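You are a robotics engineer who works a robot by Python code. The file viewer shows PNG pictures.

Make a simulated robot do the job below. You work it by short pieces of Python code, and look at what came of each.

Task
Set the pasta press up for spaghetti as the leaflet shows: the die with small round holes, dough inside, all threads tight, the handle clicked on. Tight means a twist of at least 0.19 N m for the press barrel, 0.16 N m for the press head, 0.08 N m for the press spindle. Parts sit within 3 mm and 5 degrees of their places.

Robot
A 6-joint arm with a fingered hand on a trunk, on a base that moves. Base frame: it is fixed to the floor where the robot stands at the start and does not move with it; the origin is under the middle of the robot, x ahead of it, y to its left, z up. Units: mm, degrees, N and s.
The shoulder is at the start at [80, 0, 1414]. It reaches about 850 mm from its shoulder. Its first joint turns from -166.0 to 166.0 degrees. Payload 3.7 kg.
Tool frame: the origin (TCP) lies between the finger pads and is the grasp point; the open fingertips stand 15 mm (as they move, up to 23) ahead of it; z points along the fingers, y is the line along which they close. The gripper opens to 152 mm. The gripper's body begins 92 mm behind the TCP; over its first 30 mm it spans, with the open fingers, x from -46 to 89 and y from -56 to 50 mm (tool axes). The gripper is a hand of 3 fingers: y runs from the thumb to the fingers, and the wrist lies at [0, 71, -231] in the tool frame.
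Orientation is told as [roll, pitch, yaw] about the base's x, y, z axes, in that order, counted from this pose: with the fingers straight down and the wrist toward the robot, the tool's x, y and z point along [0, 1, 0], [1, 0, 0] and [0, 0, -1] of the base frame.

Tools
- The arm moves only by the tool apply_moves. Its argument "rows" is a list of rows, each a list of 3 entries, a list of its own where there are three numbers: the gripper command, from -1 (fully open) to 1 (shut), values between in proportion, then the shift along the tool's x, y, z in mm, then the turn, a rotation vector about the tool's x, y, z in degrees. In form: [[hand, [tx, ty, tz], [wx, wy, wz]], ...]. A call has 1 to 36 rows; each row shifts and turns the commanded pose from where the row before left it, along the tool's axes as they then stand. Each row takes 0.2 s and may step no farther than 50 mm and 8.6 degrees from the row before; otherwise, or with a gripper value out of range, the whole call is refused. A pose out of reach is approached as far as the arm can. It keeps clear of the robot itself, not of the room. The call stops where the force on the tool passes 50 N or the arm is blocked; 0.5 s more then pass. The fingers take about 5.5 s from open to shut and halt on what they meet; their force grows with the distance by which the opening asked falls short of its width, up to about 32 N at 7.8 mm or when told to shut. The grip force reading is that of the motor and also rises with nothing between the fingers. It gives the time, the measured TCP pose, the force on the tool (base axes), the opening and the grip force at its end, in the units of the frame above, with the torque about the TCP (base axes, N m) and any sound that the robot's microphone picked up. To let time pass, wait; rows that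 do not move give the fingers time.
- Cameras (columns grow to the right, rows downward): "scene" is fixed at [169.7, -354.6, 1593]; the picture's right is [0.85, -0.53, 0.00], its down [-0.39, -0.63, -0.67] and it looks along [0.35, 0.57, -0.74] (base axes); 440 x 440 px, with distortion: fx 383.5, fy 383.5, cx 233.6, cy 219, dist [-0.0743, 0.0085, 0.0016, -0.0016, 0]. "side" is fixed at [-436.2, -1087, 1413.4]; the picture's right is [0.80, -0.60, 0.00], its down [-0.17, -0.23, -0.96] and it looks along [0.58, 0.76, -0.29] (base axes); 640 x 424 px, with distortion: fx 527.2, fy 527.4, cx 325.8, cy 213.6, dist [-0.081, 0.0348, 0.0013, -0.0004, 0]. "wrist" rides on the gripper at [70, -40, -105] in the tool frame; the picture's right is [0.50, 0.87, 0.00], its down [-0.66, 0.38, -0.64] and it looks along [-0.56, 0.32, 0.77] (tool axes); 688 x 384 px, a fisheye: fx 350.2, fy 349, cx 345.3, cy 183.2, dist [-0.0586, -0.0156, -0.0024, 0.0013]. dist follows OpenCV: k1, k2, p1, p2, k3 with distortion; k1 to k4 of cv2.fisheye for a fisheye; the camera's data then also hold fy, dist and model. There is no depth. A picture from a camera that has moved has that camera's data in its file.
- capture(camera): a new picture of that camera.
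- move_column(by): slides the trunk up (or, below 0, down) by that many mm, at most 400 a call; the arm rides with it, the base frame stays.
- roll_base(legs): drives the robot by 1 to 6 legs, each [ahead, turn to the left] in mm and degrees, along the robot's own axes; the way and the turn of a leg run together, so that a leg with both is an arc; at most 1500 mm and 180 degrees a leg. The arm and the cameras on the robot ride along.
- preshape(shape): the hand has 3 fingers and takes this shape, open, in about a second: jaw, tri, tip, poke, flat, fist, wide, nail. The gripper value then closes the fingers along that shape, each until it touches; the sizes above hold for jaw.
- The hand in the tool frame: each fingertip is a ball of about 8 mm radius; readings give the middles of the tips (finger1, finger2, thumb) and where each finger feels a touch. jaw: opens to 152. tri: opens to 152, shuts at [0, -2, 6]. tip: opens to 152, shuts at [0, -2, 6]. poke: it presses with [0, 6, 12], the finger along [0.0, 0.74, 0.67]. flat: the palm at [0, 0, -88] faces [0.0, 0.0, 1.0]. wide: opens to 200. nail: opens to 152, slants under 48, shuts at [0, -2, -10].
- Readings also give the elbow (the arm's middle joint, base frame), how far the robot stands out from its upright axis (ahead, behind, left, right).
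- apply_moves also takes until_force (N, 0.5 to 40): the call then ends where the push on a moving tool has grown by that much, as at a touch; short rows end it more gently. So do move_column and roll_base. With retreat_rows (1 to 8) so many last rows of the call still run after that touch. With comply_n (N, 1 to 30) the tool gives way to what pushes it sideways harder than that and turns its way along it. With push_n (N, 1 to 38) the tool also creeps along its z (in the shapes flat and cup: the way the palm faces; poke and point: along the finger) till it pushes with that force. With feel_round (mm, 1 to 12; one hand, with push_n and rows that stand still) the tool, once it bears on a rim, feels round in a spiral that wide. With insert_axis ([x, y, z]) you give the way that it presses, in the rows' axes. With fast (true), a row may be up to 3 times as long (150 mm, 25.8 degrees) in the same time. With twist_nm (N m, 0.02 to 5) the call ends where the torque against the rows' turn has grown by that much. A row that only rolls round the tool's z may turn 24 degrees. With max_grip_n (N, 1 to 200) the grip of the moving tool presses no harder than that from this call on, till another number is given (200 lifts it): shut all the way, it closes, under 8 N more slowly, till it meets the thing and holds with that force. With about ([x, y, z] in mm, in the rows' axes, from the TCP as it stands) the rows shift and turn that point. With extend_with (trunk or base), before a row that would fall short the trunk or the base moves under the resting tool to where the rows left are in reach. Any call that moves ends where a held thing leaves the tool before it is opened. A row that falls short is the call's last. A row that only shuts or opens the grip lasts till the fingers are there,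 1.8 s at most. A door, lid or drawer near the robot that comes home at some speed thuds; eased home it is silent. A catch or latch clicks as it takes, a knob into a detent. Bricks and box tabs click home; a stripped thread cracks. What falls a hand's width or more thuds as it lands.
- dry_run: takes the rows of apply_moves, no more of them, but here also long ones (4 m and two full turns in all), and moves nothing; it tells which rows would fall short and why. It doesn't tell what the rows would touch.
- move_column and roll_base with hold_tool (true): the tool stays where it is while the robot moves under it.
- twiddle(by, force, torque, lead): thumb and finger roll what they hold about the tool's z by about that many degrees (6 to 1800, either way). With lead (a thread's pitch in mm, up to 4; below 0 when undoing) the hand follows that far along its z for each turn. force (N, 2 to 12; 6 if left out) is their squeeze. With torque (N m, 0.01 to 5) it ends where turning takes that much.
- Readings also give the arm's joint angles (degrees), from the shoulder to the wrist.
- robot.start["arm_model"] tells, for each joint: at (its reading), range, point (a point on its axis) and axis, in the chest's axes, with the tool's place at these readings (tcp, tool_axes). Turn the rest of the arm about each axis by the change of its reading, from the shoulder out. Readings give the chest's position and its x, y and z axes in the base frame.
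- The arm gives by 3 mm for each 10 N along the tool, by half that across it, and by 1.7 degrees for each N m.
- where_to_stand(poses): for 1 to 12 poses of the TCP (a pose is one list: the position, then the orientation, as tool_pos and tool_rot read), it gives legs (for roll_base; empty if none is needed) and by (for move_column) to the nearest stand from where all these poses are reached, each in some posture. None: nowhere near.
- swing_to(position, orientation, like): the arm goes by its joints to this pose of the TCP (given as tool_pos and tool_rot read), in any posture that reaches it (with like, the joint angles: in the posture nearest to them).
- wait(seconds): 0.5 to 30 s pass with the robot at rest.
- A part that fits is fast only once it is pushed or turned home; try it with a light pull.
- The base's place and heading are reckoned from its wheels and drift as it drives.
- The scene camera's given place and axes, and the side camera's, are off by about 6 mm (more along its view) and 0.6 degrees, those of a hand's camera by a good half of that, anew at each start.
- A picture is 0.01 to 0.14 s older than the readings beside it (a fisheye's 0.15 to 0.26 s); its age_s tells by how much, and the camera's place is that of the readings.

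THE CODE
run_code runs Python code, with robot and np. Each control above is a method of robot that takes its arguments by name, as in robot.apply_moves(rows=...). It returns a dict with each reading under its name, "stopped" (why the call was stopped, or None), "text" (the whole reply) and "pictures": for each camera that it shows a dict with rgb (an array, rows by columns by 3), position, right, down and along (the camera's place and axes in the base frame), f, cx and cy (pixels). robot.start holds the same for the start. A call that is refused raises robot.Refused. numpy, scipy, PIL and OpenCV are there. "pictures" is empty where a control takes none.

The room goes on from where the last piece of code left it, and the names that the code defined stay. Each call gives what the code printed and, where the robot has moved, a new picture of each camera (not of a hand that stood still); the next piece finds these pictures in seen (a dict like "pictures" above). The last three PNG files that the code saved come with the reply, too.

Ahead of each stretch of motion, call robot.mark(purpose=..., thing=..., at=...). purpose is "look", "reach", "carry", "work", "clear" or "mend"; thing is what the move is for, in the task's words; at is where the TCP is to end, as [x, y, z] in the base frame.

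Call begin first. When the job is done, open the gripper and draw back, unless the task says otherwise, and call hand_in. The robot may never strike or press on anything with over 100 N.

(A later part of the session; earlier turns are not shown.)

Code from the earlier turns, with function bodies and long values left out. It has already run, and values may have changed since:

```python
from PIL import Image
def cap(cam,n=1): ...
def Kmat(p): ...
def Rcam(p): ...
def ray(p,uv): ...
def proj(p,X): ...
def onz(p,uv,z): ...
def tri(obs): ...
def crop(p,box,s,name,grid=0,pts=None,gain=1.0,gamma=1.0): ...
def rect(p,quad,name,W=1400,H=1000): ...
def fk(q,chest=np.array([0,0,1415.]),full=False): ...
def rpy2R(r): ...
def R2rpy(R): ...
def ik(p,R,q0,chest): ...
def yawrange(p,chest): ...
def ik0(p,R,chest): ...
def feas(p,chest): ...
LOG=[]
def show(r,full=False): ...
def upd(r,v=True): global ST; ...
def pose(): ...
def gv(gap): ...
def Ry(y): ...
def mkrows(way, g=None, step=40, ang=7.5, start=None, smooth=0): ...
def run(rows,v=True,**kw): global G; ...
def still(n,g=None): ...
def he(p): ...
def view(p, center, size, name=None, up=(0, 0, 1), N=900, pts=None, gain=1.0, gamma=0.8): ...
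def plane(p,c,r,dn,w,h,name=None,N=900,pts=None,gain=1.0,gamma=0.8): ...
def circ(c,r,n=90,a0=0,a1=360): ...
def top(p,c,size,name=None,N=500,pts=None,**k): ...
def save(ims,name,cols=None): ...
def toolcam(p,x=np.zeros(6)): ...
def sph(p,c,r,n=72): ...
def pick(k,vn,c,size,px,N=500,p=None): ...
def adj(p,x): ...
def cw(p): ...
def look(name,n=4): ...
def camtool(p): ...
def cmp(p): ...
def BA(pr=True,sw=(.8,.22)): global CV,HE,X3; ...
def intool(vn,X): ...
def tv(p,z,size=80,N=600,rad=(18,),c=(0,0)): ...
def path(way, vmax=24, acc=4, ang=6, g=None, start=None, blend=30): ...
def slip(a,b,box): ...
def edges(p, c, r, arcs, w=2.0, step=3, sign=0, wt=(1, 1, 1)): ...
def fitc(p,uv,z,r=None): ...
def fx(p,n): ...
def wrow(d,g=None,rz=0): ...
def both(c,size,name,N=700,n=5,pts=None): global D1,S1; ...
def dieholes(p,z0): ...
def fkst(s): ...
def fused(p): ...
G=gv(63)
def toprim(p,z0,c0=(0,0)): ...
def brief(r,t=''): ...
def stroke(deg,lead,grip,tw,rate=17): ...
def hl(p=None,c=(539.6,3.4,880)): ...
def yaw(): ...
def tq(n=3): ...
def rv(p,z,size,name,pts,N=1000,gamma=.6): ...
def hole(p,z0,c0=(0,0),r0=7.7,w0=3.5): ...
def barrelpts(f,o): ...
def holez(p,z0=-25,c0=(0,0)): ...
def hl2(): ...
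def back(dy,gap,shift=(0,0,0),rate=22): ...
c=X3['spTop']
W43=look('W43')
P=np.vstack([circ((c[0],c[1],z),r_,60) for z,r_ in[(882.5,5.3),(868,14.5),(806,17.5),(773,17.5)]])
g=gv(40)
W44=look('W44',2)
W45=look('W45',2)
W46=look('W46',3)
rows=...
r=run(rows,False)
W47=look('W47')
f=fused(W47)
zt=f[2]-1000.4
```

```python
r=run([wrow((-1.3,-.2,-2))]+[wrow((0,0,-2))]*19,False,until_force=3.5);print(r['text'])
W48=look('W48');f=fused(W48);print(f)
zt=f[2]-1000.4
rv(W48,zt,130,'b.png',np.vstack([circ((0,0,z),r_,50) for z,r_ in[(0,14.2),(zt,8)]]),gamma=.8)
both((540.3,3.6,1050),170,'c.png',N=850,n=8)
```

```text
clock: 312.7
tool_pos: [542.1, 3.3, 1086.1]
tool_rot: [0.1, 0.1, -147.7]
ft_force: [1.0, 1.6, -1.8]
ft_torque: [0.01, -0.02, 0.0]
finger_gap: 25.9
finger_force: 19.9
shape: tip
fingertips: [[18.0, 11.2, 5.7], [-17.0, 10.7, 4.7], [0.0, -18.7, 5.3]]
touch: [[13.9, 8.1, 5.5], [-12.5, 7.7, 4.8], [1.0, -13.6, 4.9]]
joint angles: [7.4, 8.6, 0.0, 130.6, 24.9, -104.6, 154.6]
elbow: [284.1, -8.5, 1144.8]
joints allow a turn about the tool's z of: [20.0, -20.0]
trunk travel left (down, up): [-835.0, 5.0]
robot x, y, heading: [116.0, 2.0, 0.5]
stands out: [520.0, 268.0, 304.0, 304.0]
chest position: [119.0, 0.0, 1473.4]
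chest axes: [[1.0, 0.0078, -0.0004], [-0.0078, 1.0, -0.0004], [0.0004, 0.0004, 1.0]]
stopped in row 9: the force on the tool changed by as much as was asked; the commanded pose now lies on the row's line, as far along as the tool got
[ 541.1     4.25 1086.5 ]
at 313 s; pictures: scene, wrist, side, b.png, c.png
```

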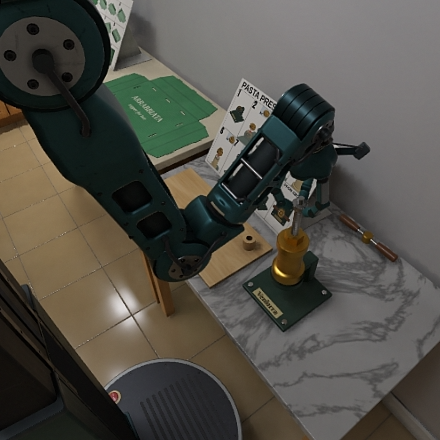

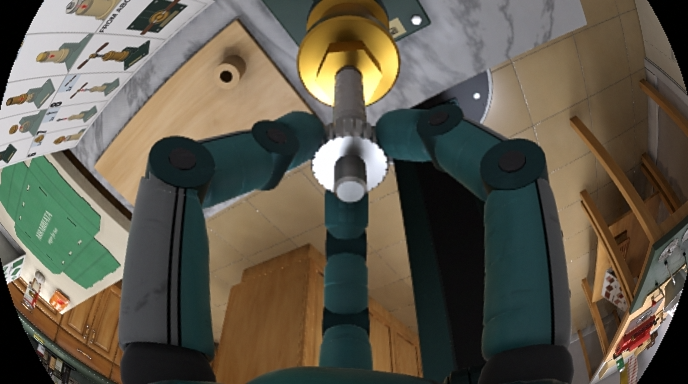

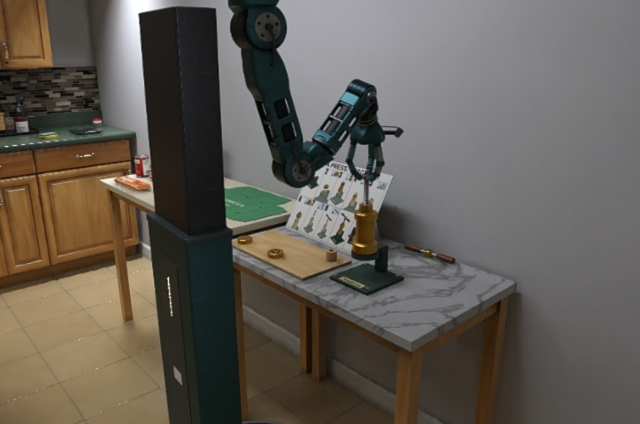

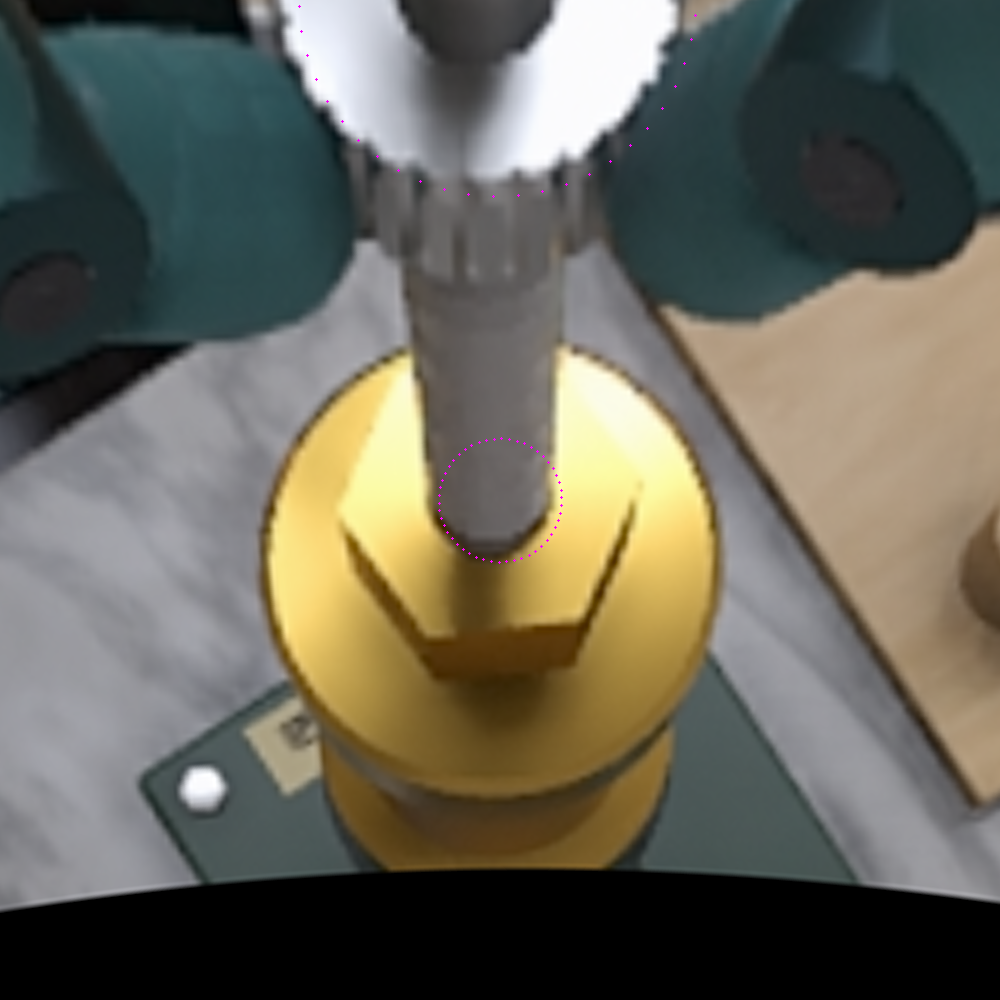

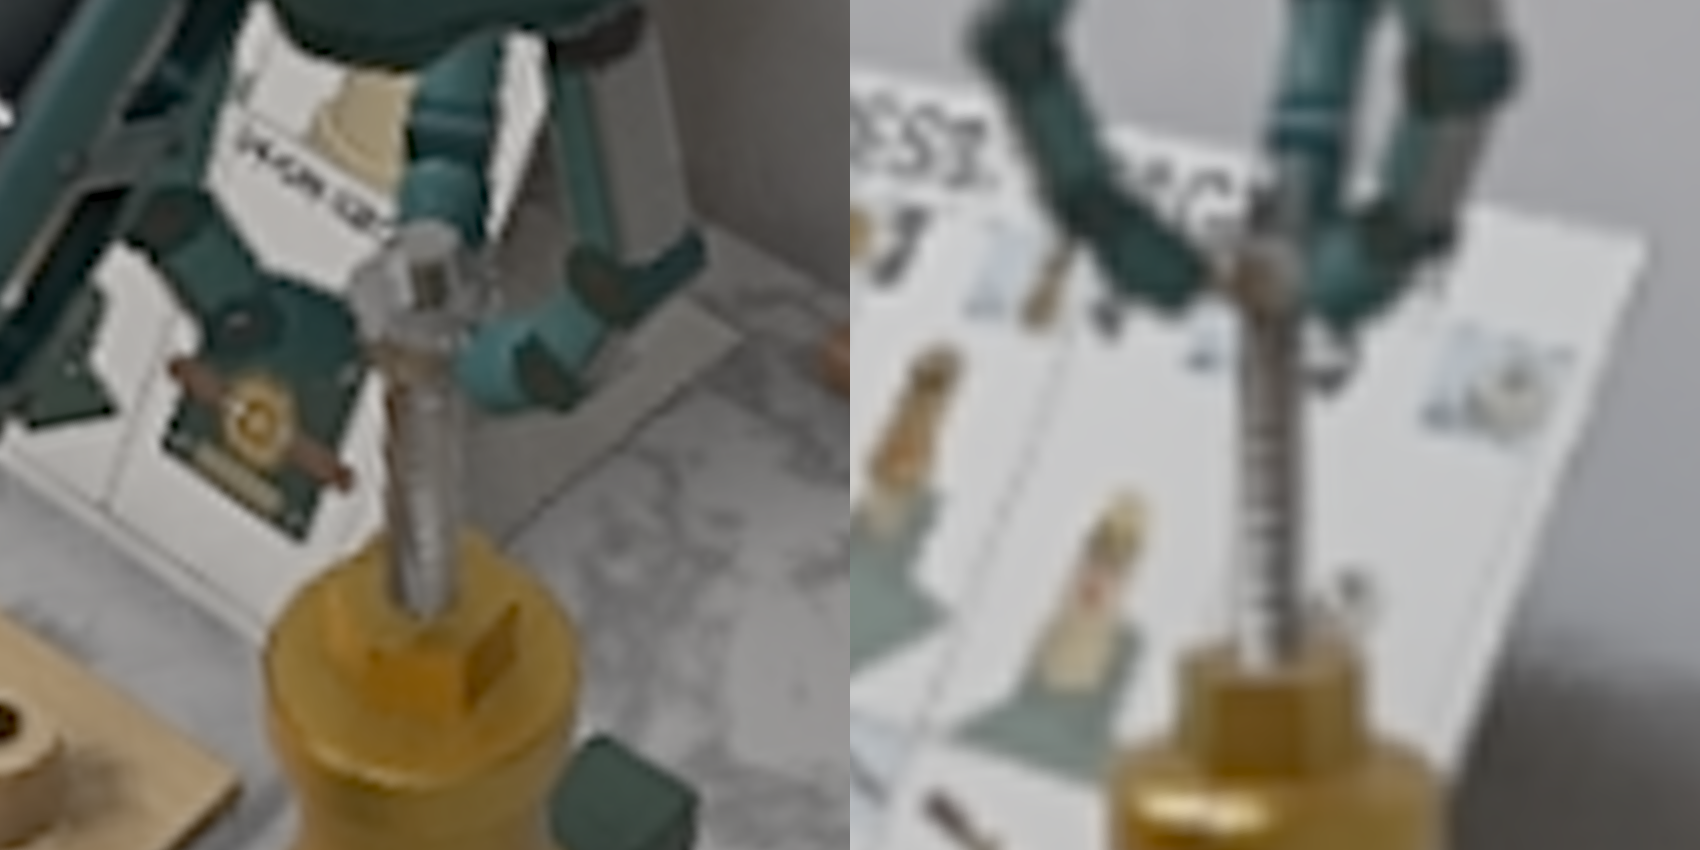

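```python
def collar(p,z0=0,c0=(.3,1.5)):
    tc=adj(toolcam(p),HE);c=np.array([c0[0],c0[1],z0],float);r_=14
    for w in(3,1.5):
        e=edges(tc,c,r_,[(-150,90)],w,sign=-1);c,r_,m=fitc(tc,e,z0)
    return c,round(r_,3),round(m,2)
print(collar(W44,0,(1,0)),collar(W47),collar(W48))
robot.mark(purpose='work',thing='press spindle',at=[540.5,3.6,1063])
r=run(still(4),False,push_n=3.5);brief(r)
SO=np.array([.5,1.5,0])
r=run([[1,[0,0,.14],[0,0,10]]]*2,False,max_grip_n=8,twist_nm=.12,about=SO.tolist());brief(r,'first')
W49=look('W49');print(fused(W49),collar(W49))
for bx in(116,40,-20,-60,-90):
    for z in(1085,1065):
        ok=[y for y in range(-175,-30,8) if ik0((540.5,3.6,z),Ry(y),np.array([bx+2.5,1,1475.]))[1]<1];print(bx,z,ok[0],ok[-1])
```

```text
(array([1.45, 0.14, 0.  ]), np.float64(13.64), 0.11) (array([-0.07,  1.94,  0.  ]), np.float64(14.167), 0.12) (array([-0.25,  1.74,  0.  ]), np.float64(14.184), 0.14)
 t 314.0 p [542.1, 3.2, 1085.7] r [0.1, 0.1, -147.7] F [0.96, 1.94, 1.25] T [0.03, 0.02, 0.03] gap 26.5 19.7 | None []
first t 314.9 p [542.6, 2.8, 1085.8] r [-0.1, 0.3, -167.6] F [0.6, 1.6, 2.4] T [0.03, 0.04, 0.01] gap 26.5 9.0 | None []
[ 541.76    3.2  1086.32] (array([-0.64,  1.81,  0.  ]), np.float64(14.184), 0.14)
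116 1085 -167 -119
116 1065 -167 -119
40 1085 -167 -111
40 1065 -167 -103
-20 1085 -167 -95
-20 1065 -167 -87
-60 1085 -167 -79
-60 1065 -167 -31
-90 1085 -167 -63
-90 1065 -167 -71
at 315 s; pictures: scene, wrist, side
```

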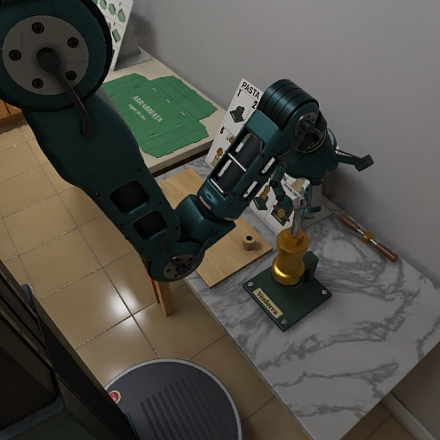

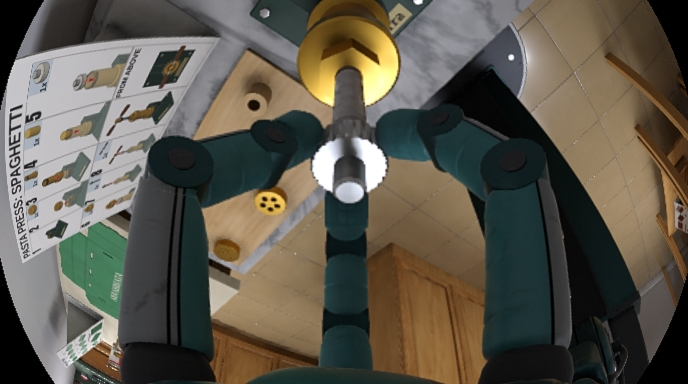

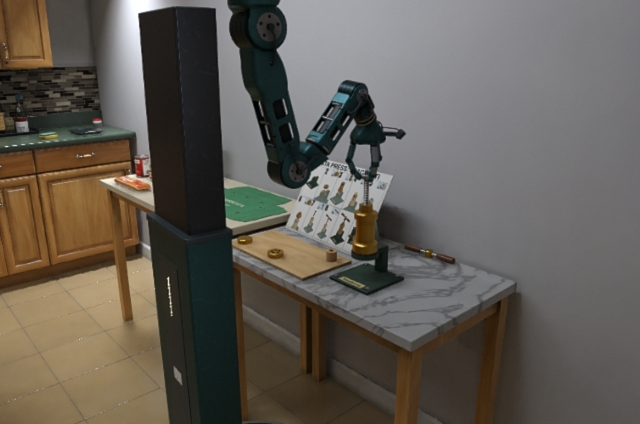

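```python
def sptop():
    p=fx(cap('side',5),'D');return view(p,(540.3,3.6,1060),110,N=330,gamma=.8)
def colz(w):
    c,r_,m=collar(w,0,(0,.5));O=adj(toolcam(w),HE)['position'];return c,r_,m
def headin(w,zt):
    # skirt outline of the head in the tool frame -> height of the tool over it
    tc=adj(toolcam(w),HE);c=np.array([0,.5,zt]);r_=33.4
    for ww in(4,1.5):
        e=edges(tc,c,r_,[(20,120),(-180,-80)],ww);c,r_,m=fitc(tc,e,zt)
    return c,round(r_,3),round(m,2)
print(headin(W49,111))
sh=pose()[1]@SO+[.1,.4,0]
ims=[sptop()]
for i in range(4):
    r=back(-121-yaw(),36,sh);sh=(0,0,0)
    r=stroke(47,5,7,0.08,rate=16);brief(LOG[-2],'grip');brief(r,'turn')
    w=look('Ws',2);print(fused(w),colz(w),headin(w,111))
    if r['stopped'] or abs(r['ft_torque'][2])>.1: break
ims.append(sptop());save(ims,'a.png')
```

```text
(array([ -0.51,   1.57, 111.  ]), np.float64(33.106), 0.39)
grip t 318.9 p [539.3, 1.9, 1084.6] r [0.1, -0.1, -121.1] F [0.06, 0.6, 0.47] T [0.04, -0.03, 0.01] gap 26.2 5.1 | None []
turn t 320.1 p [540.0, 2.8, 1083.6] r [0.0, 0.3, -168.3] F [-1.8, 1.6, -0.4] T [0.06, 0.0, 0.02] gap 26.2 6.3 | None []
[ 539.73    2.91 1083.88] (array([-2.5 ,  0.32,  0.  ]), np.float64(14.437), 0.14) (array([ -2.31,   0.13, 111.  ]), np.float64(33.63), 0.26)
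grip t 323.4 p [540.0, 2.5, 1083.7] r [0.3, 0.2, -121.0] F [0.27, 0.92, 0.26] T [0.05, -0.02, 0.0] gap 25.2 7.2 | None []
turn t 324.5 p [538.8, 3.2, 1083.7] r [-0.1, 0.6, -167.9] F [0.6, 2.4, -0.2] T [-0.01, -0.05, 0.01] gap 25.1 6.6 | None []
[ 538.7     3.28 1083.21] (array([-2.38,  0.87,  0.  ]), np.float64(14.459), 0.12) (array([ -1.88,   0.31, 111.  ]), np.float64(33.818), 0.18)
grip t 328.2 p [539.5, 2.2, 1082.9] r [0.4, 0.4, -121.3] F [0.43, 0.39, -0.01] T [0.02, -0.06, -0.02] gap 27.1 5.2 | None []
turn t 329.4 p [538.5, 2.9, 1083.3] r [0.1, 0.4, -167.9] F [-1.4, -0.5, 0.8] T [0.03, -0.02, 0.0] gap 27.8 6.9 | None []
[ 539.07    3.17 1083.09] (array([-2.23,  0.19,  0.  ]), np.float64(14.404), 0.13) (array([ -2.76,   0.14, 111.  ]), np.float64(33.778), 0.22)
grip t 333.1 p [537.3, 3.5, 1083.1] r [-0.1, 0.1, -121.2] F [0.12, 0.79, 0.24] T [-0.01, -0.02, -0.02] gap 26.6 4.5 | None []
turn t 334.2 p [539.2, 3.4, 1083.0] r [0.0, 0.1, -168.1] F [-1.5, 1.4, -0.2] T [0.0, -0.02, -0.02] gap 26.5 4.5 | None []
[ 539.6     3.42 1082.89] (array([-1.39,  0.25,  0.  ]), np.float64(14.346), 0.19) (array([ -1.51,   0.25, 111.  ]), np.float64(33.811), 0.19)
at 334 s; pictures: scene, wrist, side, a.png
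```

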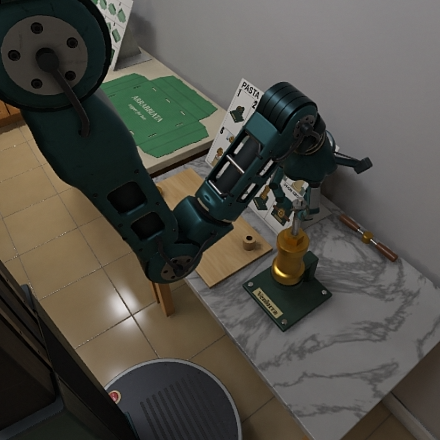

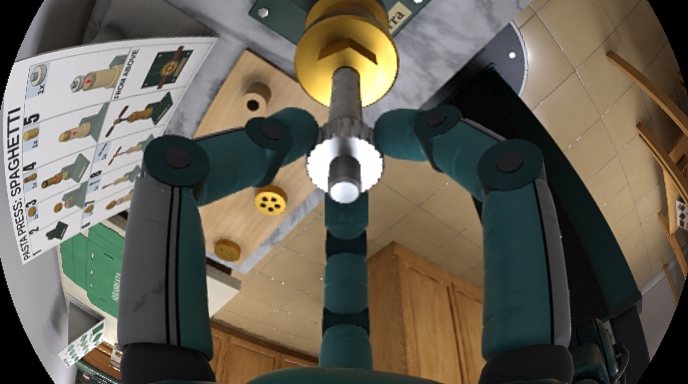

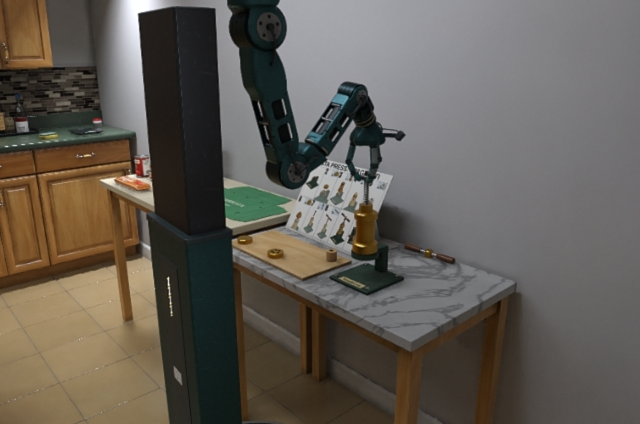

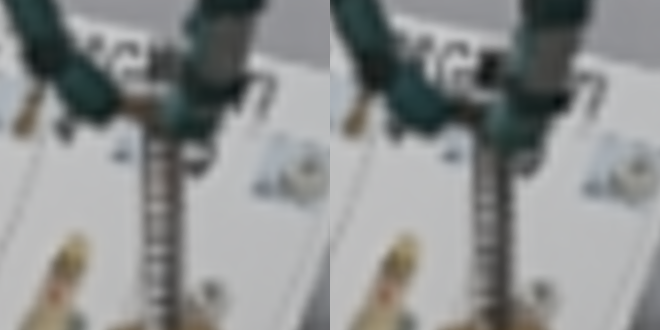

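```python
r=run(still(1,gv(56)),False);brief(r)
r=upd(robot.roll_base(legs=[[-172,0]],hold_tool=True),False);print(r['text'])
r=upd(robot.wait(seconds=.5),False)
w=look('W50');f=fused(w);cmp(w);print(f,colz(w),headin(w,111))
Image.fromarray(tv(w,-1,70,N=700,rad=(14.2,6))).save('a.png')
for y in(-172,-90,-80,-75,-70,-60): print(y,robot.dry_run(rows=mkrows([(pose()[0],Ry(y))]))['text'][:110].replace('\n',' '))
```

```text
t 335.5 p [541.6, 3.2, 1082.9] r [0.1, 0.2, -167.9] F [-0.64, 0.49, -0.17] T [-0.02, 0.0, -0.01] gap 54.5 0.1 | None []
clock: 339.6
tool_pos: [539.9, 1.5, 1082.8]
tool_rot: [0.1, 0.2, -168.0]
ft_force: [0.5, -0.1, 0.0]
ft_torque: [-0.04, 0.01, 0.0]
finger_gap: 55.1
finger_force: 0.0
shape: tip
fingertips: [[30.7, 18.2, 6.0], [-32.3, 18.1, 5.2], [0.0, -35.6, 6.4]]
joint angles: [2.0, 30.9, 0.0, 92.3, 8.8, -83.8, 168.6]
elbow: [234.7, -5.4, 1200.1]
trunk travel left (down, up): [-835.0, 5.0]
robot x, y, heading: [-51.6, -3.8, 0.4]
stands out: [669.0, 268.0, 304.0, 304.0]
chest position: [-51.3, -1.2, 1473.3]
chest axes: [[1.0, 0.0065, 0.0001], [-0.0065, 1.0, 0.0], [-0.0001, 0.0, 1.0]]
read [ 540.1    1.4 1082.8] [0.1, 0.2, -168.0] cam [ 541.23    2.51 1083.54] [   0.1     0.34 -167.95] fk [ 541.35   -0.94 1082.98] [  -0.05    0.19 -168.03]
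[ 541.98    0.34 1082.74] (array([-4.18,  0.53,  0.  ]), np.float64(14.314), 0.1) (array([ -4.99,   0.6 , 111.  ]), np.float64(33.92), 0.23)
-172 every row is in reach fingertips at the last pose, as now bent (base frame): [[528.0, -31.0, 1076.0], [519.0, 
-90 every row is in reach fingertips at the last pose, as now bent (base frame): [[572.0, -16.0, 1076.0], [509.0, 
-80 every row is in reach fingertips at the last pose, as now bent (base frame): [[575.0, -10.0, 1076.0], [513.0, 
-75 would fall short: row 13 (row 13: joint 5 at its end (1 is at the shoulder); short by 2.0 mm and 4.0 degrees; 
-70 would fall short: row 14 (row 14: joint 5 at its end (1 is at the shoulder); short by 1.0 mm and 6.0 degrees; 
-60 would fall short: row 13, 14, 15 (row 13: joint 5 at its end (1 is at the shoulder); short by 1.0 mm and 5.0 d
at 340 s; pictures: scene, wrist, side, a.png
```

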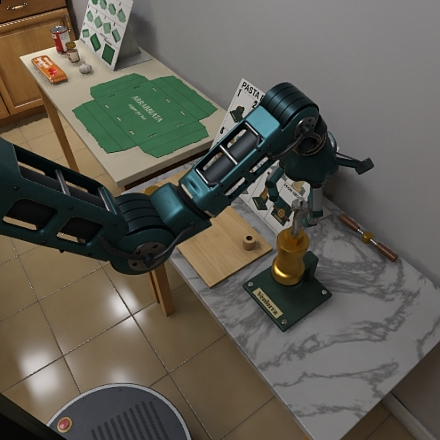

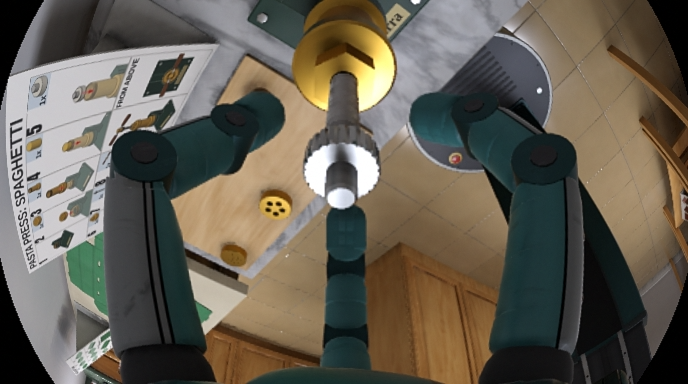

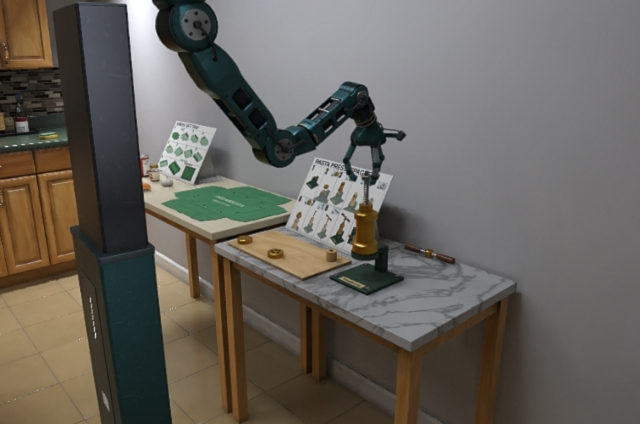

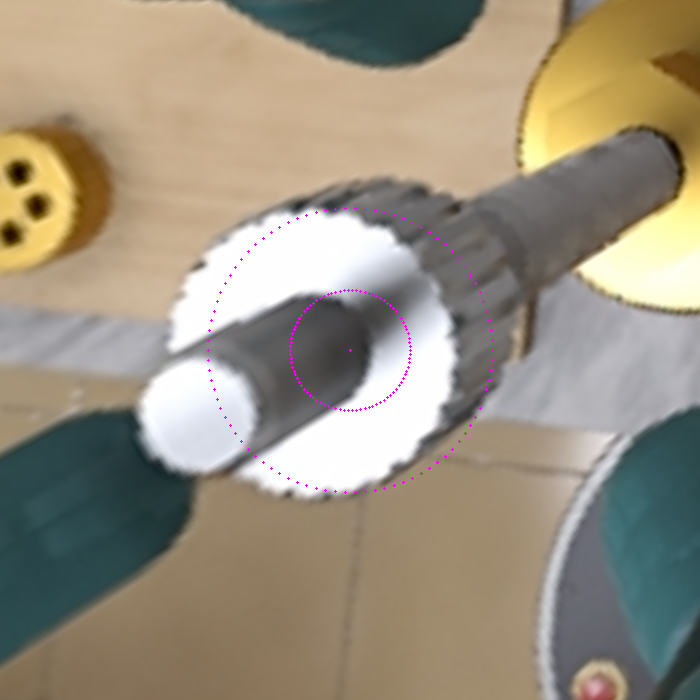

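```python
sh=pose()[1]@np.array([-3.4,.2,0]);tot=208
def stroke(deg,lead,grip,tw,rate=17):
    r=run(still(1,1),False,max_grip_n=grip)
    if r['finger_force']<.5*grip: r=run(still(2,1),False)
    n=int(np.ceil(deg/rate))
    return run([[1,[0,0,lead*deg/360/n],[0,0,deg/n]]]*n,False,twist_nm=tw)
for i in range(5):
    r=back(-84-yaw(),36,sh);sh=(0,0,0)
    r=stroke(83,5,7,0.08,rate=17);brief(LOG[-2],'grip');brief(r,'turn');tot+=-84-yaw()
    w=look('Ws',2);print(tot,colz(w),headin(w,r['tool_pos'][2]-974.5))
    if r['stopped'] or abs(r['ft_torque'][2])>.1: break
```

```text
grip t 342.7 p [541.6, 6.0, 1082.5] r [0.2, 0.2, -83.7] F [0.09, 0.11, 0.34] T [-0.03, 0.0, -0.01] gap 23.8 6.5 | None []
turn t 344.1 p [542.5, 5.5, 1081.8] r [-0.2, 0.2, -167.3] F [1.5, 1.3, 0.0] T [0.01, -0.02, 0.02] gap 23.7 6.6 | None []
291.3 (array([-1.36,  2.55,  0.  ]), np.float64(14.383), 0.16) (array([  0.06,   2.33, 107.3 ]), np.float64(33.298), 0.4)
grip t 347.5 p [540.3, 5.8, 1081.0] r [-0.1, 0.1, -83.8] F [0.23, -0.05, 0.18] T [-0.03, -0.03, -0.01] gap 27.4 5.0 | None []
turn t 348.9 p [541.1, 5.3, 1080.2] r [-0.1, 0.4, -166.6] F [4.5, -1.3, 0.2] T [-0.04, 0.02, 0.02] gap 26.7 6.8 | None []
373.9 (array([-1.5 ,  2.67,  0.  ]), np.float64(14.398), 0.17) (array([  0.02,   1.53, 105.7 ]), np.float64(33.274), 0.34)
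grip t 352.1 p [540.7, 4.5, 1081.2] r [0.0, 0.1, -84.1] F [0.12, 0.13, 0.55] T [-0.02, 0.0, 0.0] gap 24.4 5.0 | None []
turn t 353.5 p [542.2, 6.2, 1080.1] r [-0.1, 0.5, -167.2] F [-0.1, 1.3, 0.6] T [-0.03, 0.01, 0.03] gap 24.2 7.5 | None []
457.09999999999997 (array([-0.24,  1.54,  0.  ]), np.float64(14.259), 0.14) (array([  0.24,   1.22, 105.6 ]), np.float64(33.335), 0.31)
grip t 357.0 p [540.1, 5.3, 1079.6] r [0.2, -0.2, -83.8] F [-0.01, 0.15, 0.31] T [0.03, 0.0, 0.0] gap 27.0 7.0 | None []
turn t 358.4 p [541.4, 4.6, 1078.5] r [0.0, 0.5, -167.0] F [2.6, 1.9, 0.5] T [-0.02, -0.01, 0.05] gap 26.9 6.9 | None []
540.0999999999999 (array([-0.52,  1.71,  0.  ]), np.float64(14.374), 0.11) (array([  0.11,   1.27, 104.  ]), np.float64(33.333), 0.39)
grip t 362.5 p [540.5, 5.3, 1078.6] r [0.3, 0.0, -83.7] F [-0.59, 0.54, 0.32] T [0.04, 0.0, 0.0] gap 24.8 4.7 | None []
turn t 364.0 p [542.7, 6.4, 1077.0] r [0.0, 0.5, -167.0] F [0.6, 2.4, -0.1] T [0.02, 0.0, 0.01] gap 25.4 7.2 | None []
623.0999999999999 (array([0.1, 2. , 0. ]), np.float64(14.312), 0.15) (array([  0.61,   1.48, 102.5 ]), np.float64(33.372), 0.2)
at 364 s; pictures: scene, wrist, side
```

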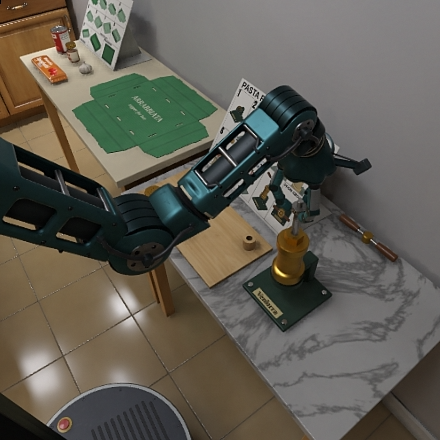

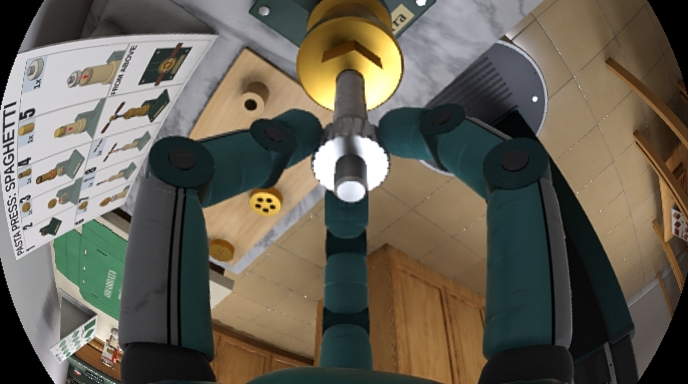

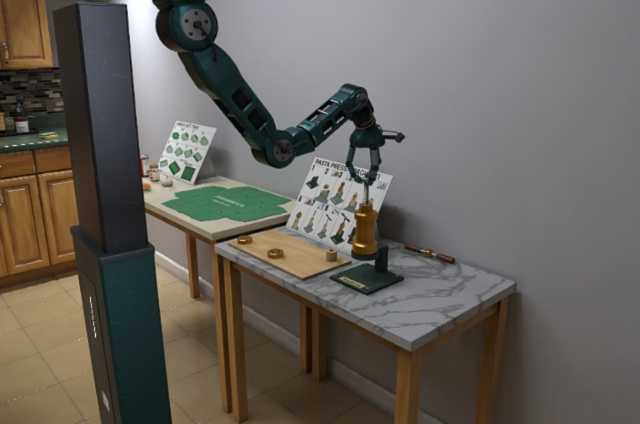

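```python
sh=(-.4,0,0)
for i in range(14):
    r=back(-80-yaw(),36,sh);sh=(0,0,0)
    r=stroke(87,5,7,0.08,rate=15);brief(r,'turn');tot+=-80-yaw()
    w=look('Ws',2);cz=colz(w);print(round(tot),cz)
    if r['stopped'] or abs(r['ft_torque'][2])>.1 or cz[1]>14.65: break
print(r['text'])
both((540.3,3.6,1030),170,'c.png',N=750,n=6)
```

```text
turn t 369.3 p [542.0, 5.9, 1076.5] r [-0.1, 0.4, -167.0] F [2.3, -0.1, 0.1] T [-0.01, 0.0, -0.01] gap 27.5 4.9 | None []
710 (array([-0.89,  1.72,  0.  ]), np.float64(14.305), 0.12)
turn t 374.2 p [542.4, 4.0, 1074.3] r [-0.3, 0.4, -167.1] F [2.3, 1.5, 1.0] T [0.0, -0.04, 0.02] gap 27.3 6.8 | None []
797 (array([-1.7 ,  1.38,  0.  ]), np.float64(14.294), 0.18)
turn t 379.6 p [540.4, 4.8, 1073.5] r [0.0, 0.4, -167.0] F [2.2, 2.3, -0.5] T [0.01, -0.01, 0.07] gap 26.4 6.7 | None []
884 (array([-1.16,  1.33,  0.  ]), np.float64(14.391), 0.17)
turn t 384.6 p [541.4, 5.4, 1072.4] r [-0.3, 0.3, -167.0] F [1.4, 2.0, 0.8] T [0.01, -0.05, 0.05] gap 23.8 6.3 | None []
971 (array([-0.33,  1.74,  0.  ]), np.float64(14.289), 0.12)
turn t 389.5 p [541.8, 5.5, 1070.8] r [-0.3, 0.3, -166.9] F [2.0, 1.8, 0.3] T [0.01, -0.02, 0.07] gap 23.3 5.2 | None []
1058 (array([-1.09,  1.96,  0.  ]), np.float64(14.378), 0.12)
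turn t 395.5 p [541.4, 4.7, 1070.1] r [-0.2, 0.4, -166.7] F [4.0, 0.4, 0.2] T [0.0, -0.03, 0.03] gap 27.0 6.6 | None []
1145 (array([-1.52,  1.83,  0.  ]), np.float64(14.319), 0.1)
turn t 402.2 p [541.6, 4.8, 1069.5] r [-0.1, 0.0, -167.2] F [2.6, 1.3, 0.4] T [0.0, -0.01, -0.01] gap 23.5 7.3 | None []
1232 (array([-1.01,  1.52,  0.  ]), np.float64(14.289), 0.13)
turn t 407.4 p [542.4, 4.5, 1067.1] r [0.0, 0.4, -167.3] F [3.4, 1.4, -0.7] T [-0.01, 0.01, -0.02] gap 26.9 6.4 | None []
1319 (array([-0.29,  1.93,  0.  ]), np.float64(14.346), 0.18)
turn t 413.3 p [542.5, 5.7, 1066.4] r [-0.5, 0.3, -166.7] F [2.7, 1.7, -0.2] T [0.05, 0.02, 0.02] gap 23.8 6.9 | None []
1406 (array([-0.1 ,  1.72,  0.  ]), np.float64(14.278), 0.15)
turn t 418.1 p [539.4, 5.0, 1064.9] r [-0.2, 0.2, -126.9] F [0.5, 3.0, 0.1] T [0.02, 0.03, -0.11] gap 25.0 6.9 | stopped in row 5: the torque grew by the amount asked; the commanded pose is now the measured one []
1453 (array([0.55, 1.73, 0.  ]), np.float64(14.465), 0.16)
clock: 418.1
tool_pos: [539.4, 5.0, 1064.9]
tool_rot: [-0.2, 0.2, -126.9]
ft_force: [0.5, 3.0, 0.1]
ft_torque: [0.02, 0.03, -0.11]
finger_gap: 25.0
finger_force: 6.9
shape: tip
fingertips: [[18.6, 11.1, 6.5], [-16.7, 9.8, 5.5], [-0.3, -20.9, 6.9]]
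touch: [[15.2, 7.6, 5.8], [-11.0, 5.5, 5.9], [1.5, -14.9, 7.5]]
joint angles: [6.6, 34.3, 0.0, 81.8, 33.8, -92.4, 129.5]
elbow: [250.8, -24.3, 1213.0]
joints allow a turn about the tool's z of: [40.0, -50.0]
trunk travel left (down, up): [-835.0, 5.0]
robot x, y, heading: [-51.5, -3.8, 0.4]
stands out: [702.0, 268.0, 304.0, 304.0]
chest position: [-51.8, -1.6, 1474.2]
chest axes: [[1.0, 0.0066, -0.0004], [-0.0066, 1.0, 0.0001], [0.0004, -0.0001, 1.0]]
stopped in row 5: the torque grew by the amount asked; the commanded pose is now the measured one
at 418 s; pictures: scene, wrist, side, c.png
```

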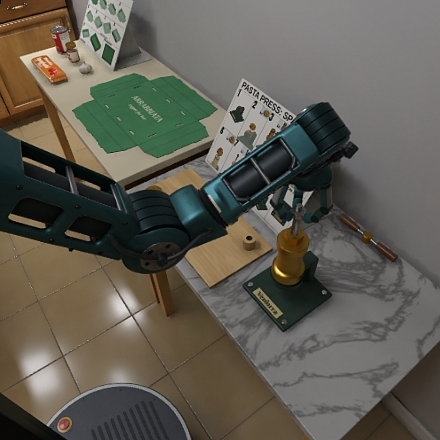

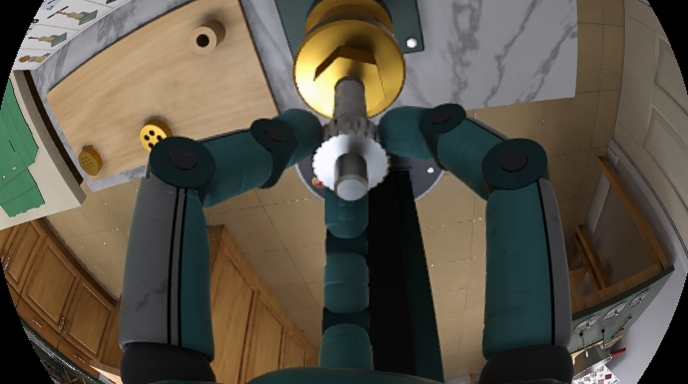

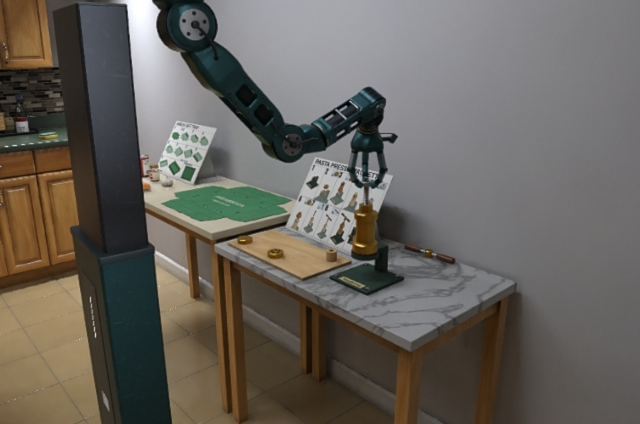

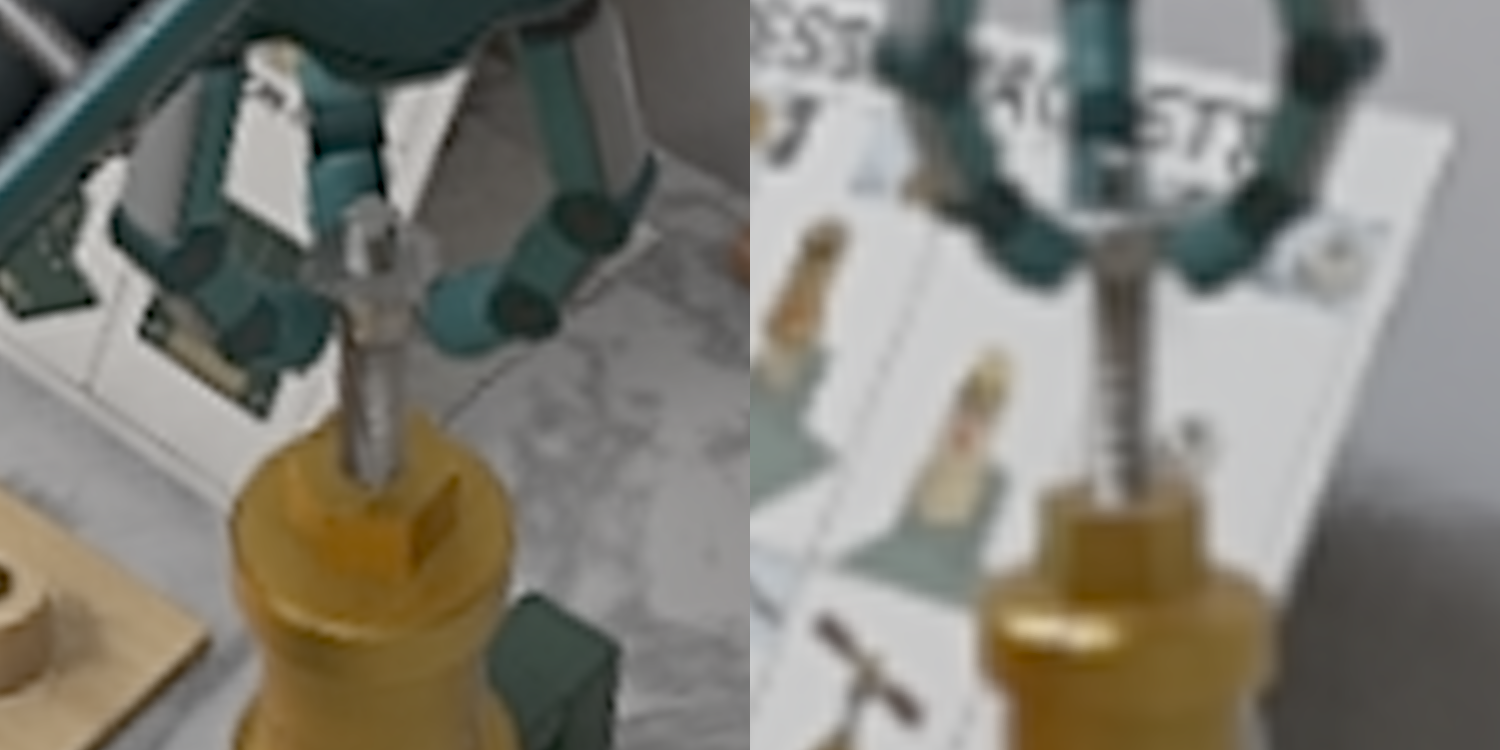

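```python
for d in(5,1.5,1.5,1.5,2,2):
    r=run([[1,[0,0,0],[0,0,d]]],False,max_grip_n=9);brief(r)
    t=tq(2);print(t)
    if t[0]>.118: break
print(tq(3))
```

```text
t 418.8 p [539.3, 5.3, 1064.8] r [-0.1, 0.4, -131.3] F [1.1, 2.2, 1.3] T [0.0, -0.02, 0.12] gap 24.9 9.2 | None []
(0.14, [0.12, 0.14, 0.16])
(0.122, [0.16, 0.13, 0.09, 0.11])
at 421 s; pictures: scene, wrist, side
```

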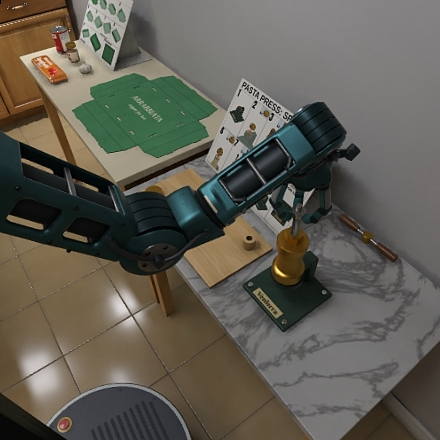

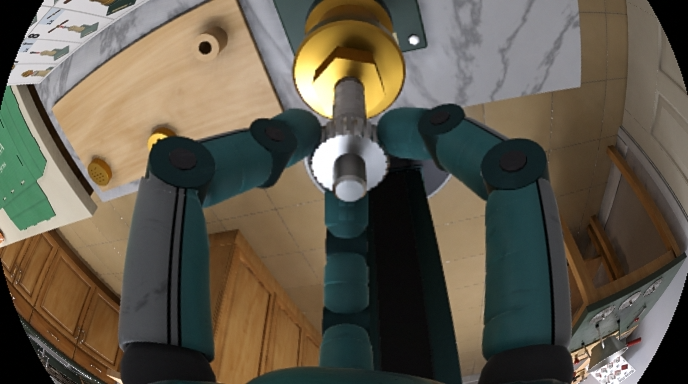

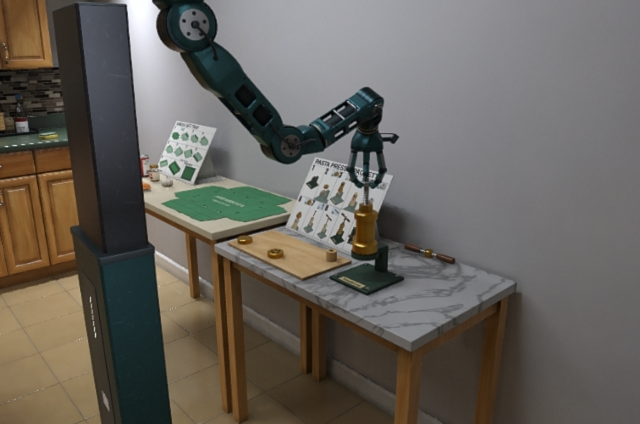

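```python
robot.mark(purpose='clear',thing='press spindle',at=[540,5,1110])
r=run(still(1,gv(48)),False);brief(r)
W51=look('W51');print(colz(W51));cmp(W51)
S2=fx(cap('scene',8),'S');D2=fx(cap('side',8),'D')
nw=np.array([np.cos(np.radians(5.3)),np.sin(np.radians(5.3)),0]);H0=np.array([847,22,775.])
for uv in [(262,339),(280,347.5),(299,357.5),(330,380.5),(400,421)]: X=onz(CV['D'],uv,0);print('D floor',X,(X-H0)@nw)
for uv in [(381,400),(391,412.5),(416.5,439)]: X=onz(CV['S'],uv,0);print('S floor',X,(X-H0)@nw)
for p,uv in [(CV['D'],(516,282.5)),(CV['S'],(404,259.5)),(CV['S'],(337,206)),(CV['S'],(439,286))]: X=onz(p,uv,764.5);print('table edge',X,(X-H0)@nw)
save([view(S2,H0,260,N=800,gamma=.7),view(D2,H0,260,N=800,gamma=.7)],'a.png')
save([top(p,(880,300,0),1800,N=900,gamma=.55,pts=np.array([H0*[1,1,0]+nw*d+np.array([-nw[1],nw[0],0])*s for d in(0,50) for s in range(-600,1200,30)])) for p in(S2,D2)],'b.png')
crop(D2,(470,260,560,330),10,'c.png',10,gamma=.8)
```

```text
t 422.7 p [539.5, 4.6, 1065.9] r [-0.1, 0.3, -131.3] F [0.3, 0.93, 0.31] T [0.02, 0.0, -0.03] gap 47.8 0.0 | None []
(array([-0.66,  0.14,  0.  ]), np.float64(14.541), 0.19)
read [ 539.5    4.6 1065.9] [-0.1, 0.3, -131.3] cam [ 538.42    4.49 1065.6 ] [  -0.08    0.28 -131.21] fk [ 539.53    1.77 1065.69] [  -0.21    0.2  -131.31]
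D floor [ 764.54 1030.92    0.  ] 11.088183489832373
D floor [794.73 905.04   0.  ] 29.51934137161919
D floor [819.39 771.99   0.  ] 41.78264422605164
D floor [823.82 530.4    0.  ] 23.876853713342317
D floor [878.63 137.37   0.  ] 42.154639052604274
S floor [ 922.05 -278.1     0.  ] 47.005068469309194
S floor [ 921.36 -335.04    0.  ] 41.06109697731646
S floor [ 934.1  -459.41    0.  ] 42.260224141512694
table edge [ 889.79 -291.79  764.5 ] 13.625157396106262
table edge [884.72 -87.92 764.5 ] 27.405842662144156
table edge [862.54 162.21 764.5 ] 28.426711335429477
table edge [ 899.17 -196.89  764.5 ] 31.723677859960087
at 423 s; pictures: scene, wrist, side, a.png, b.png, c.png
```

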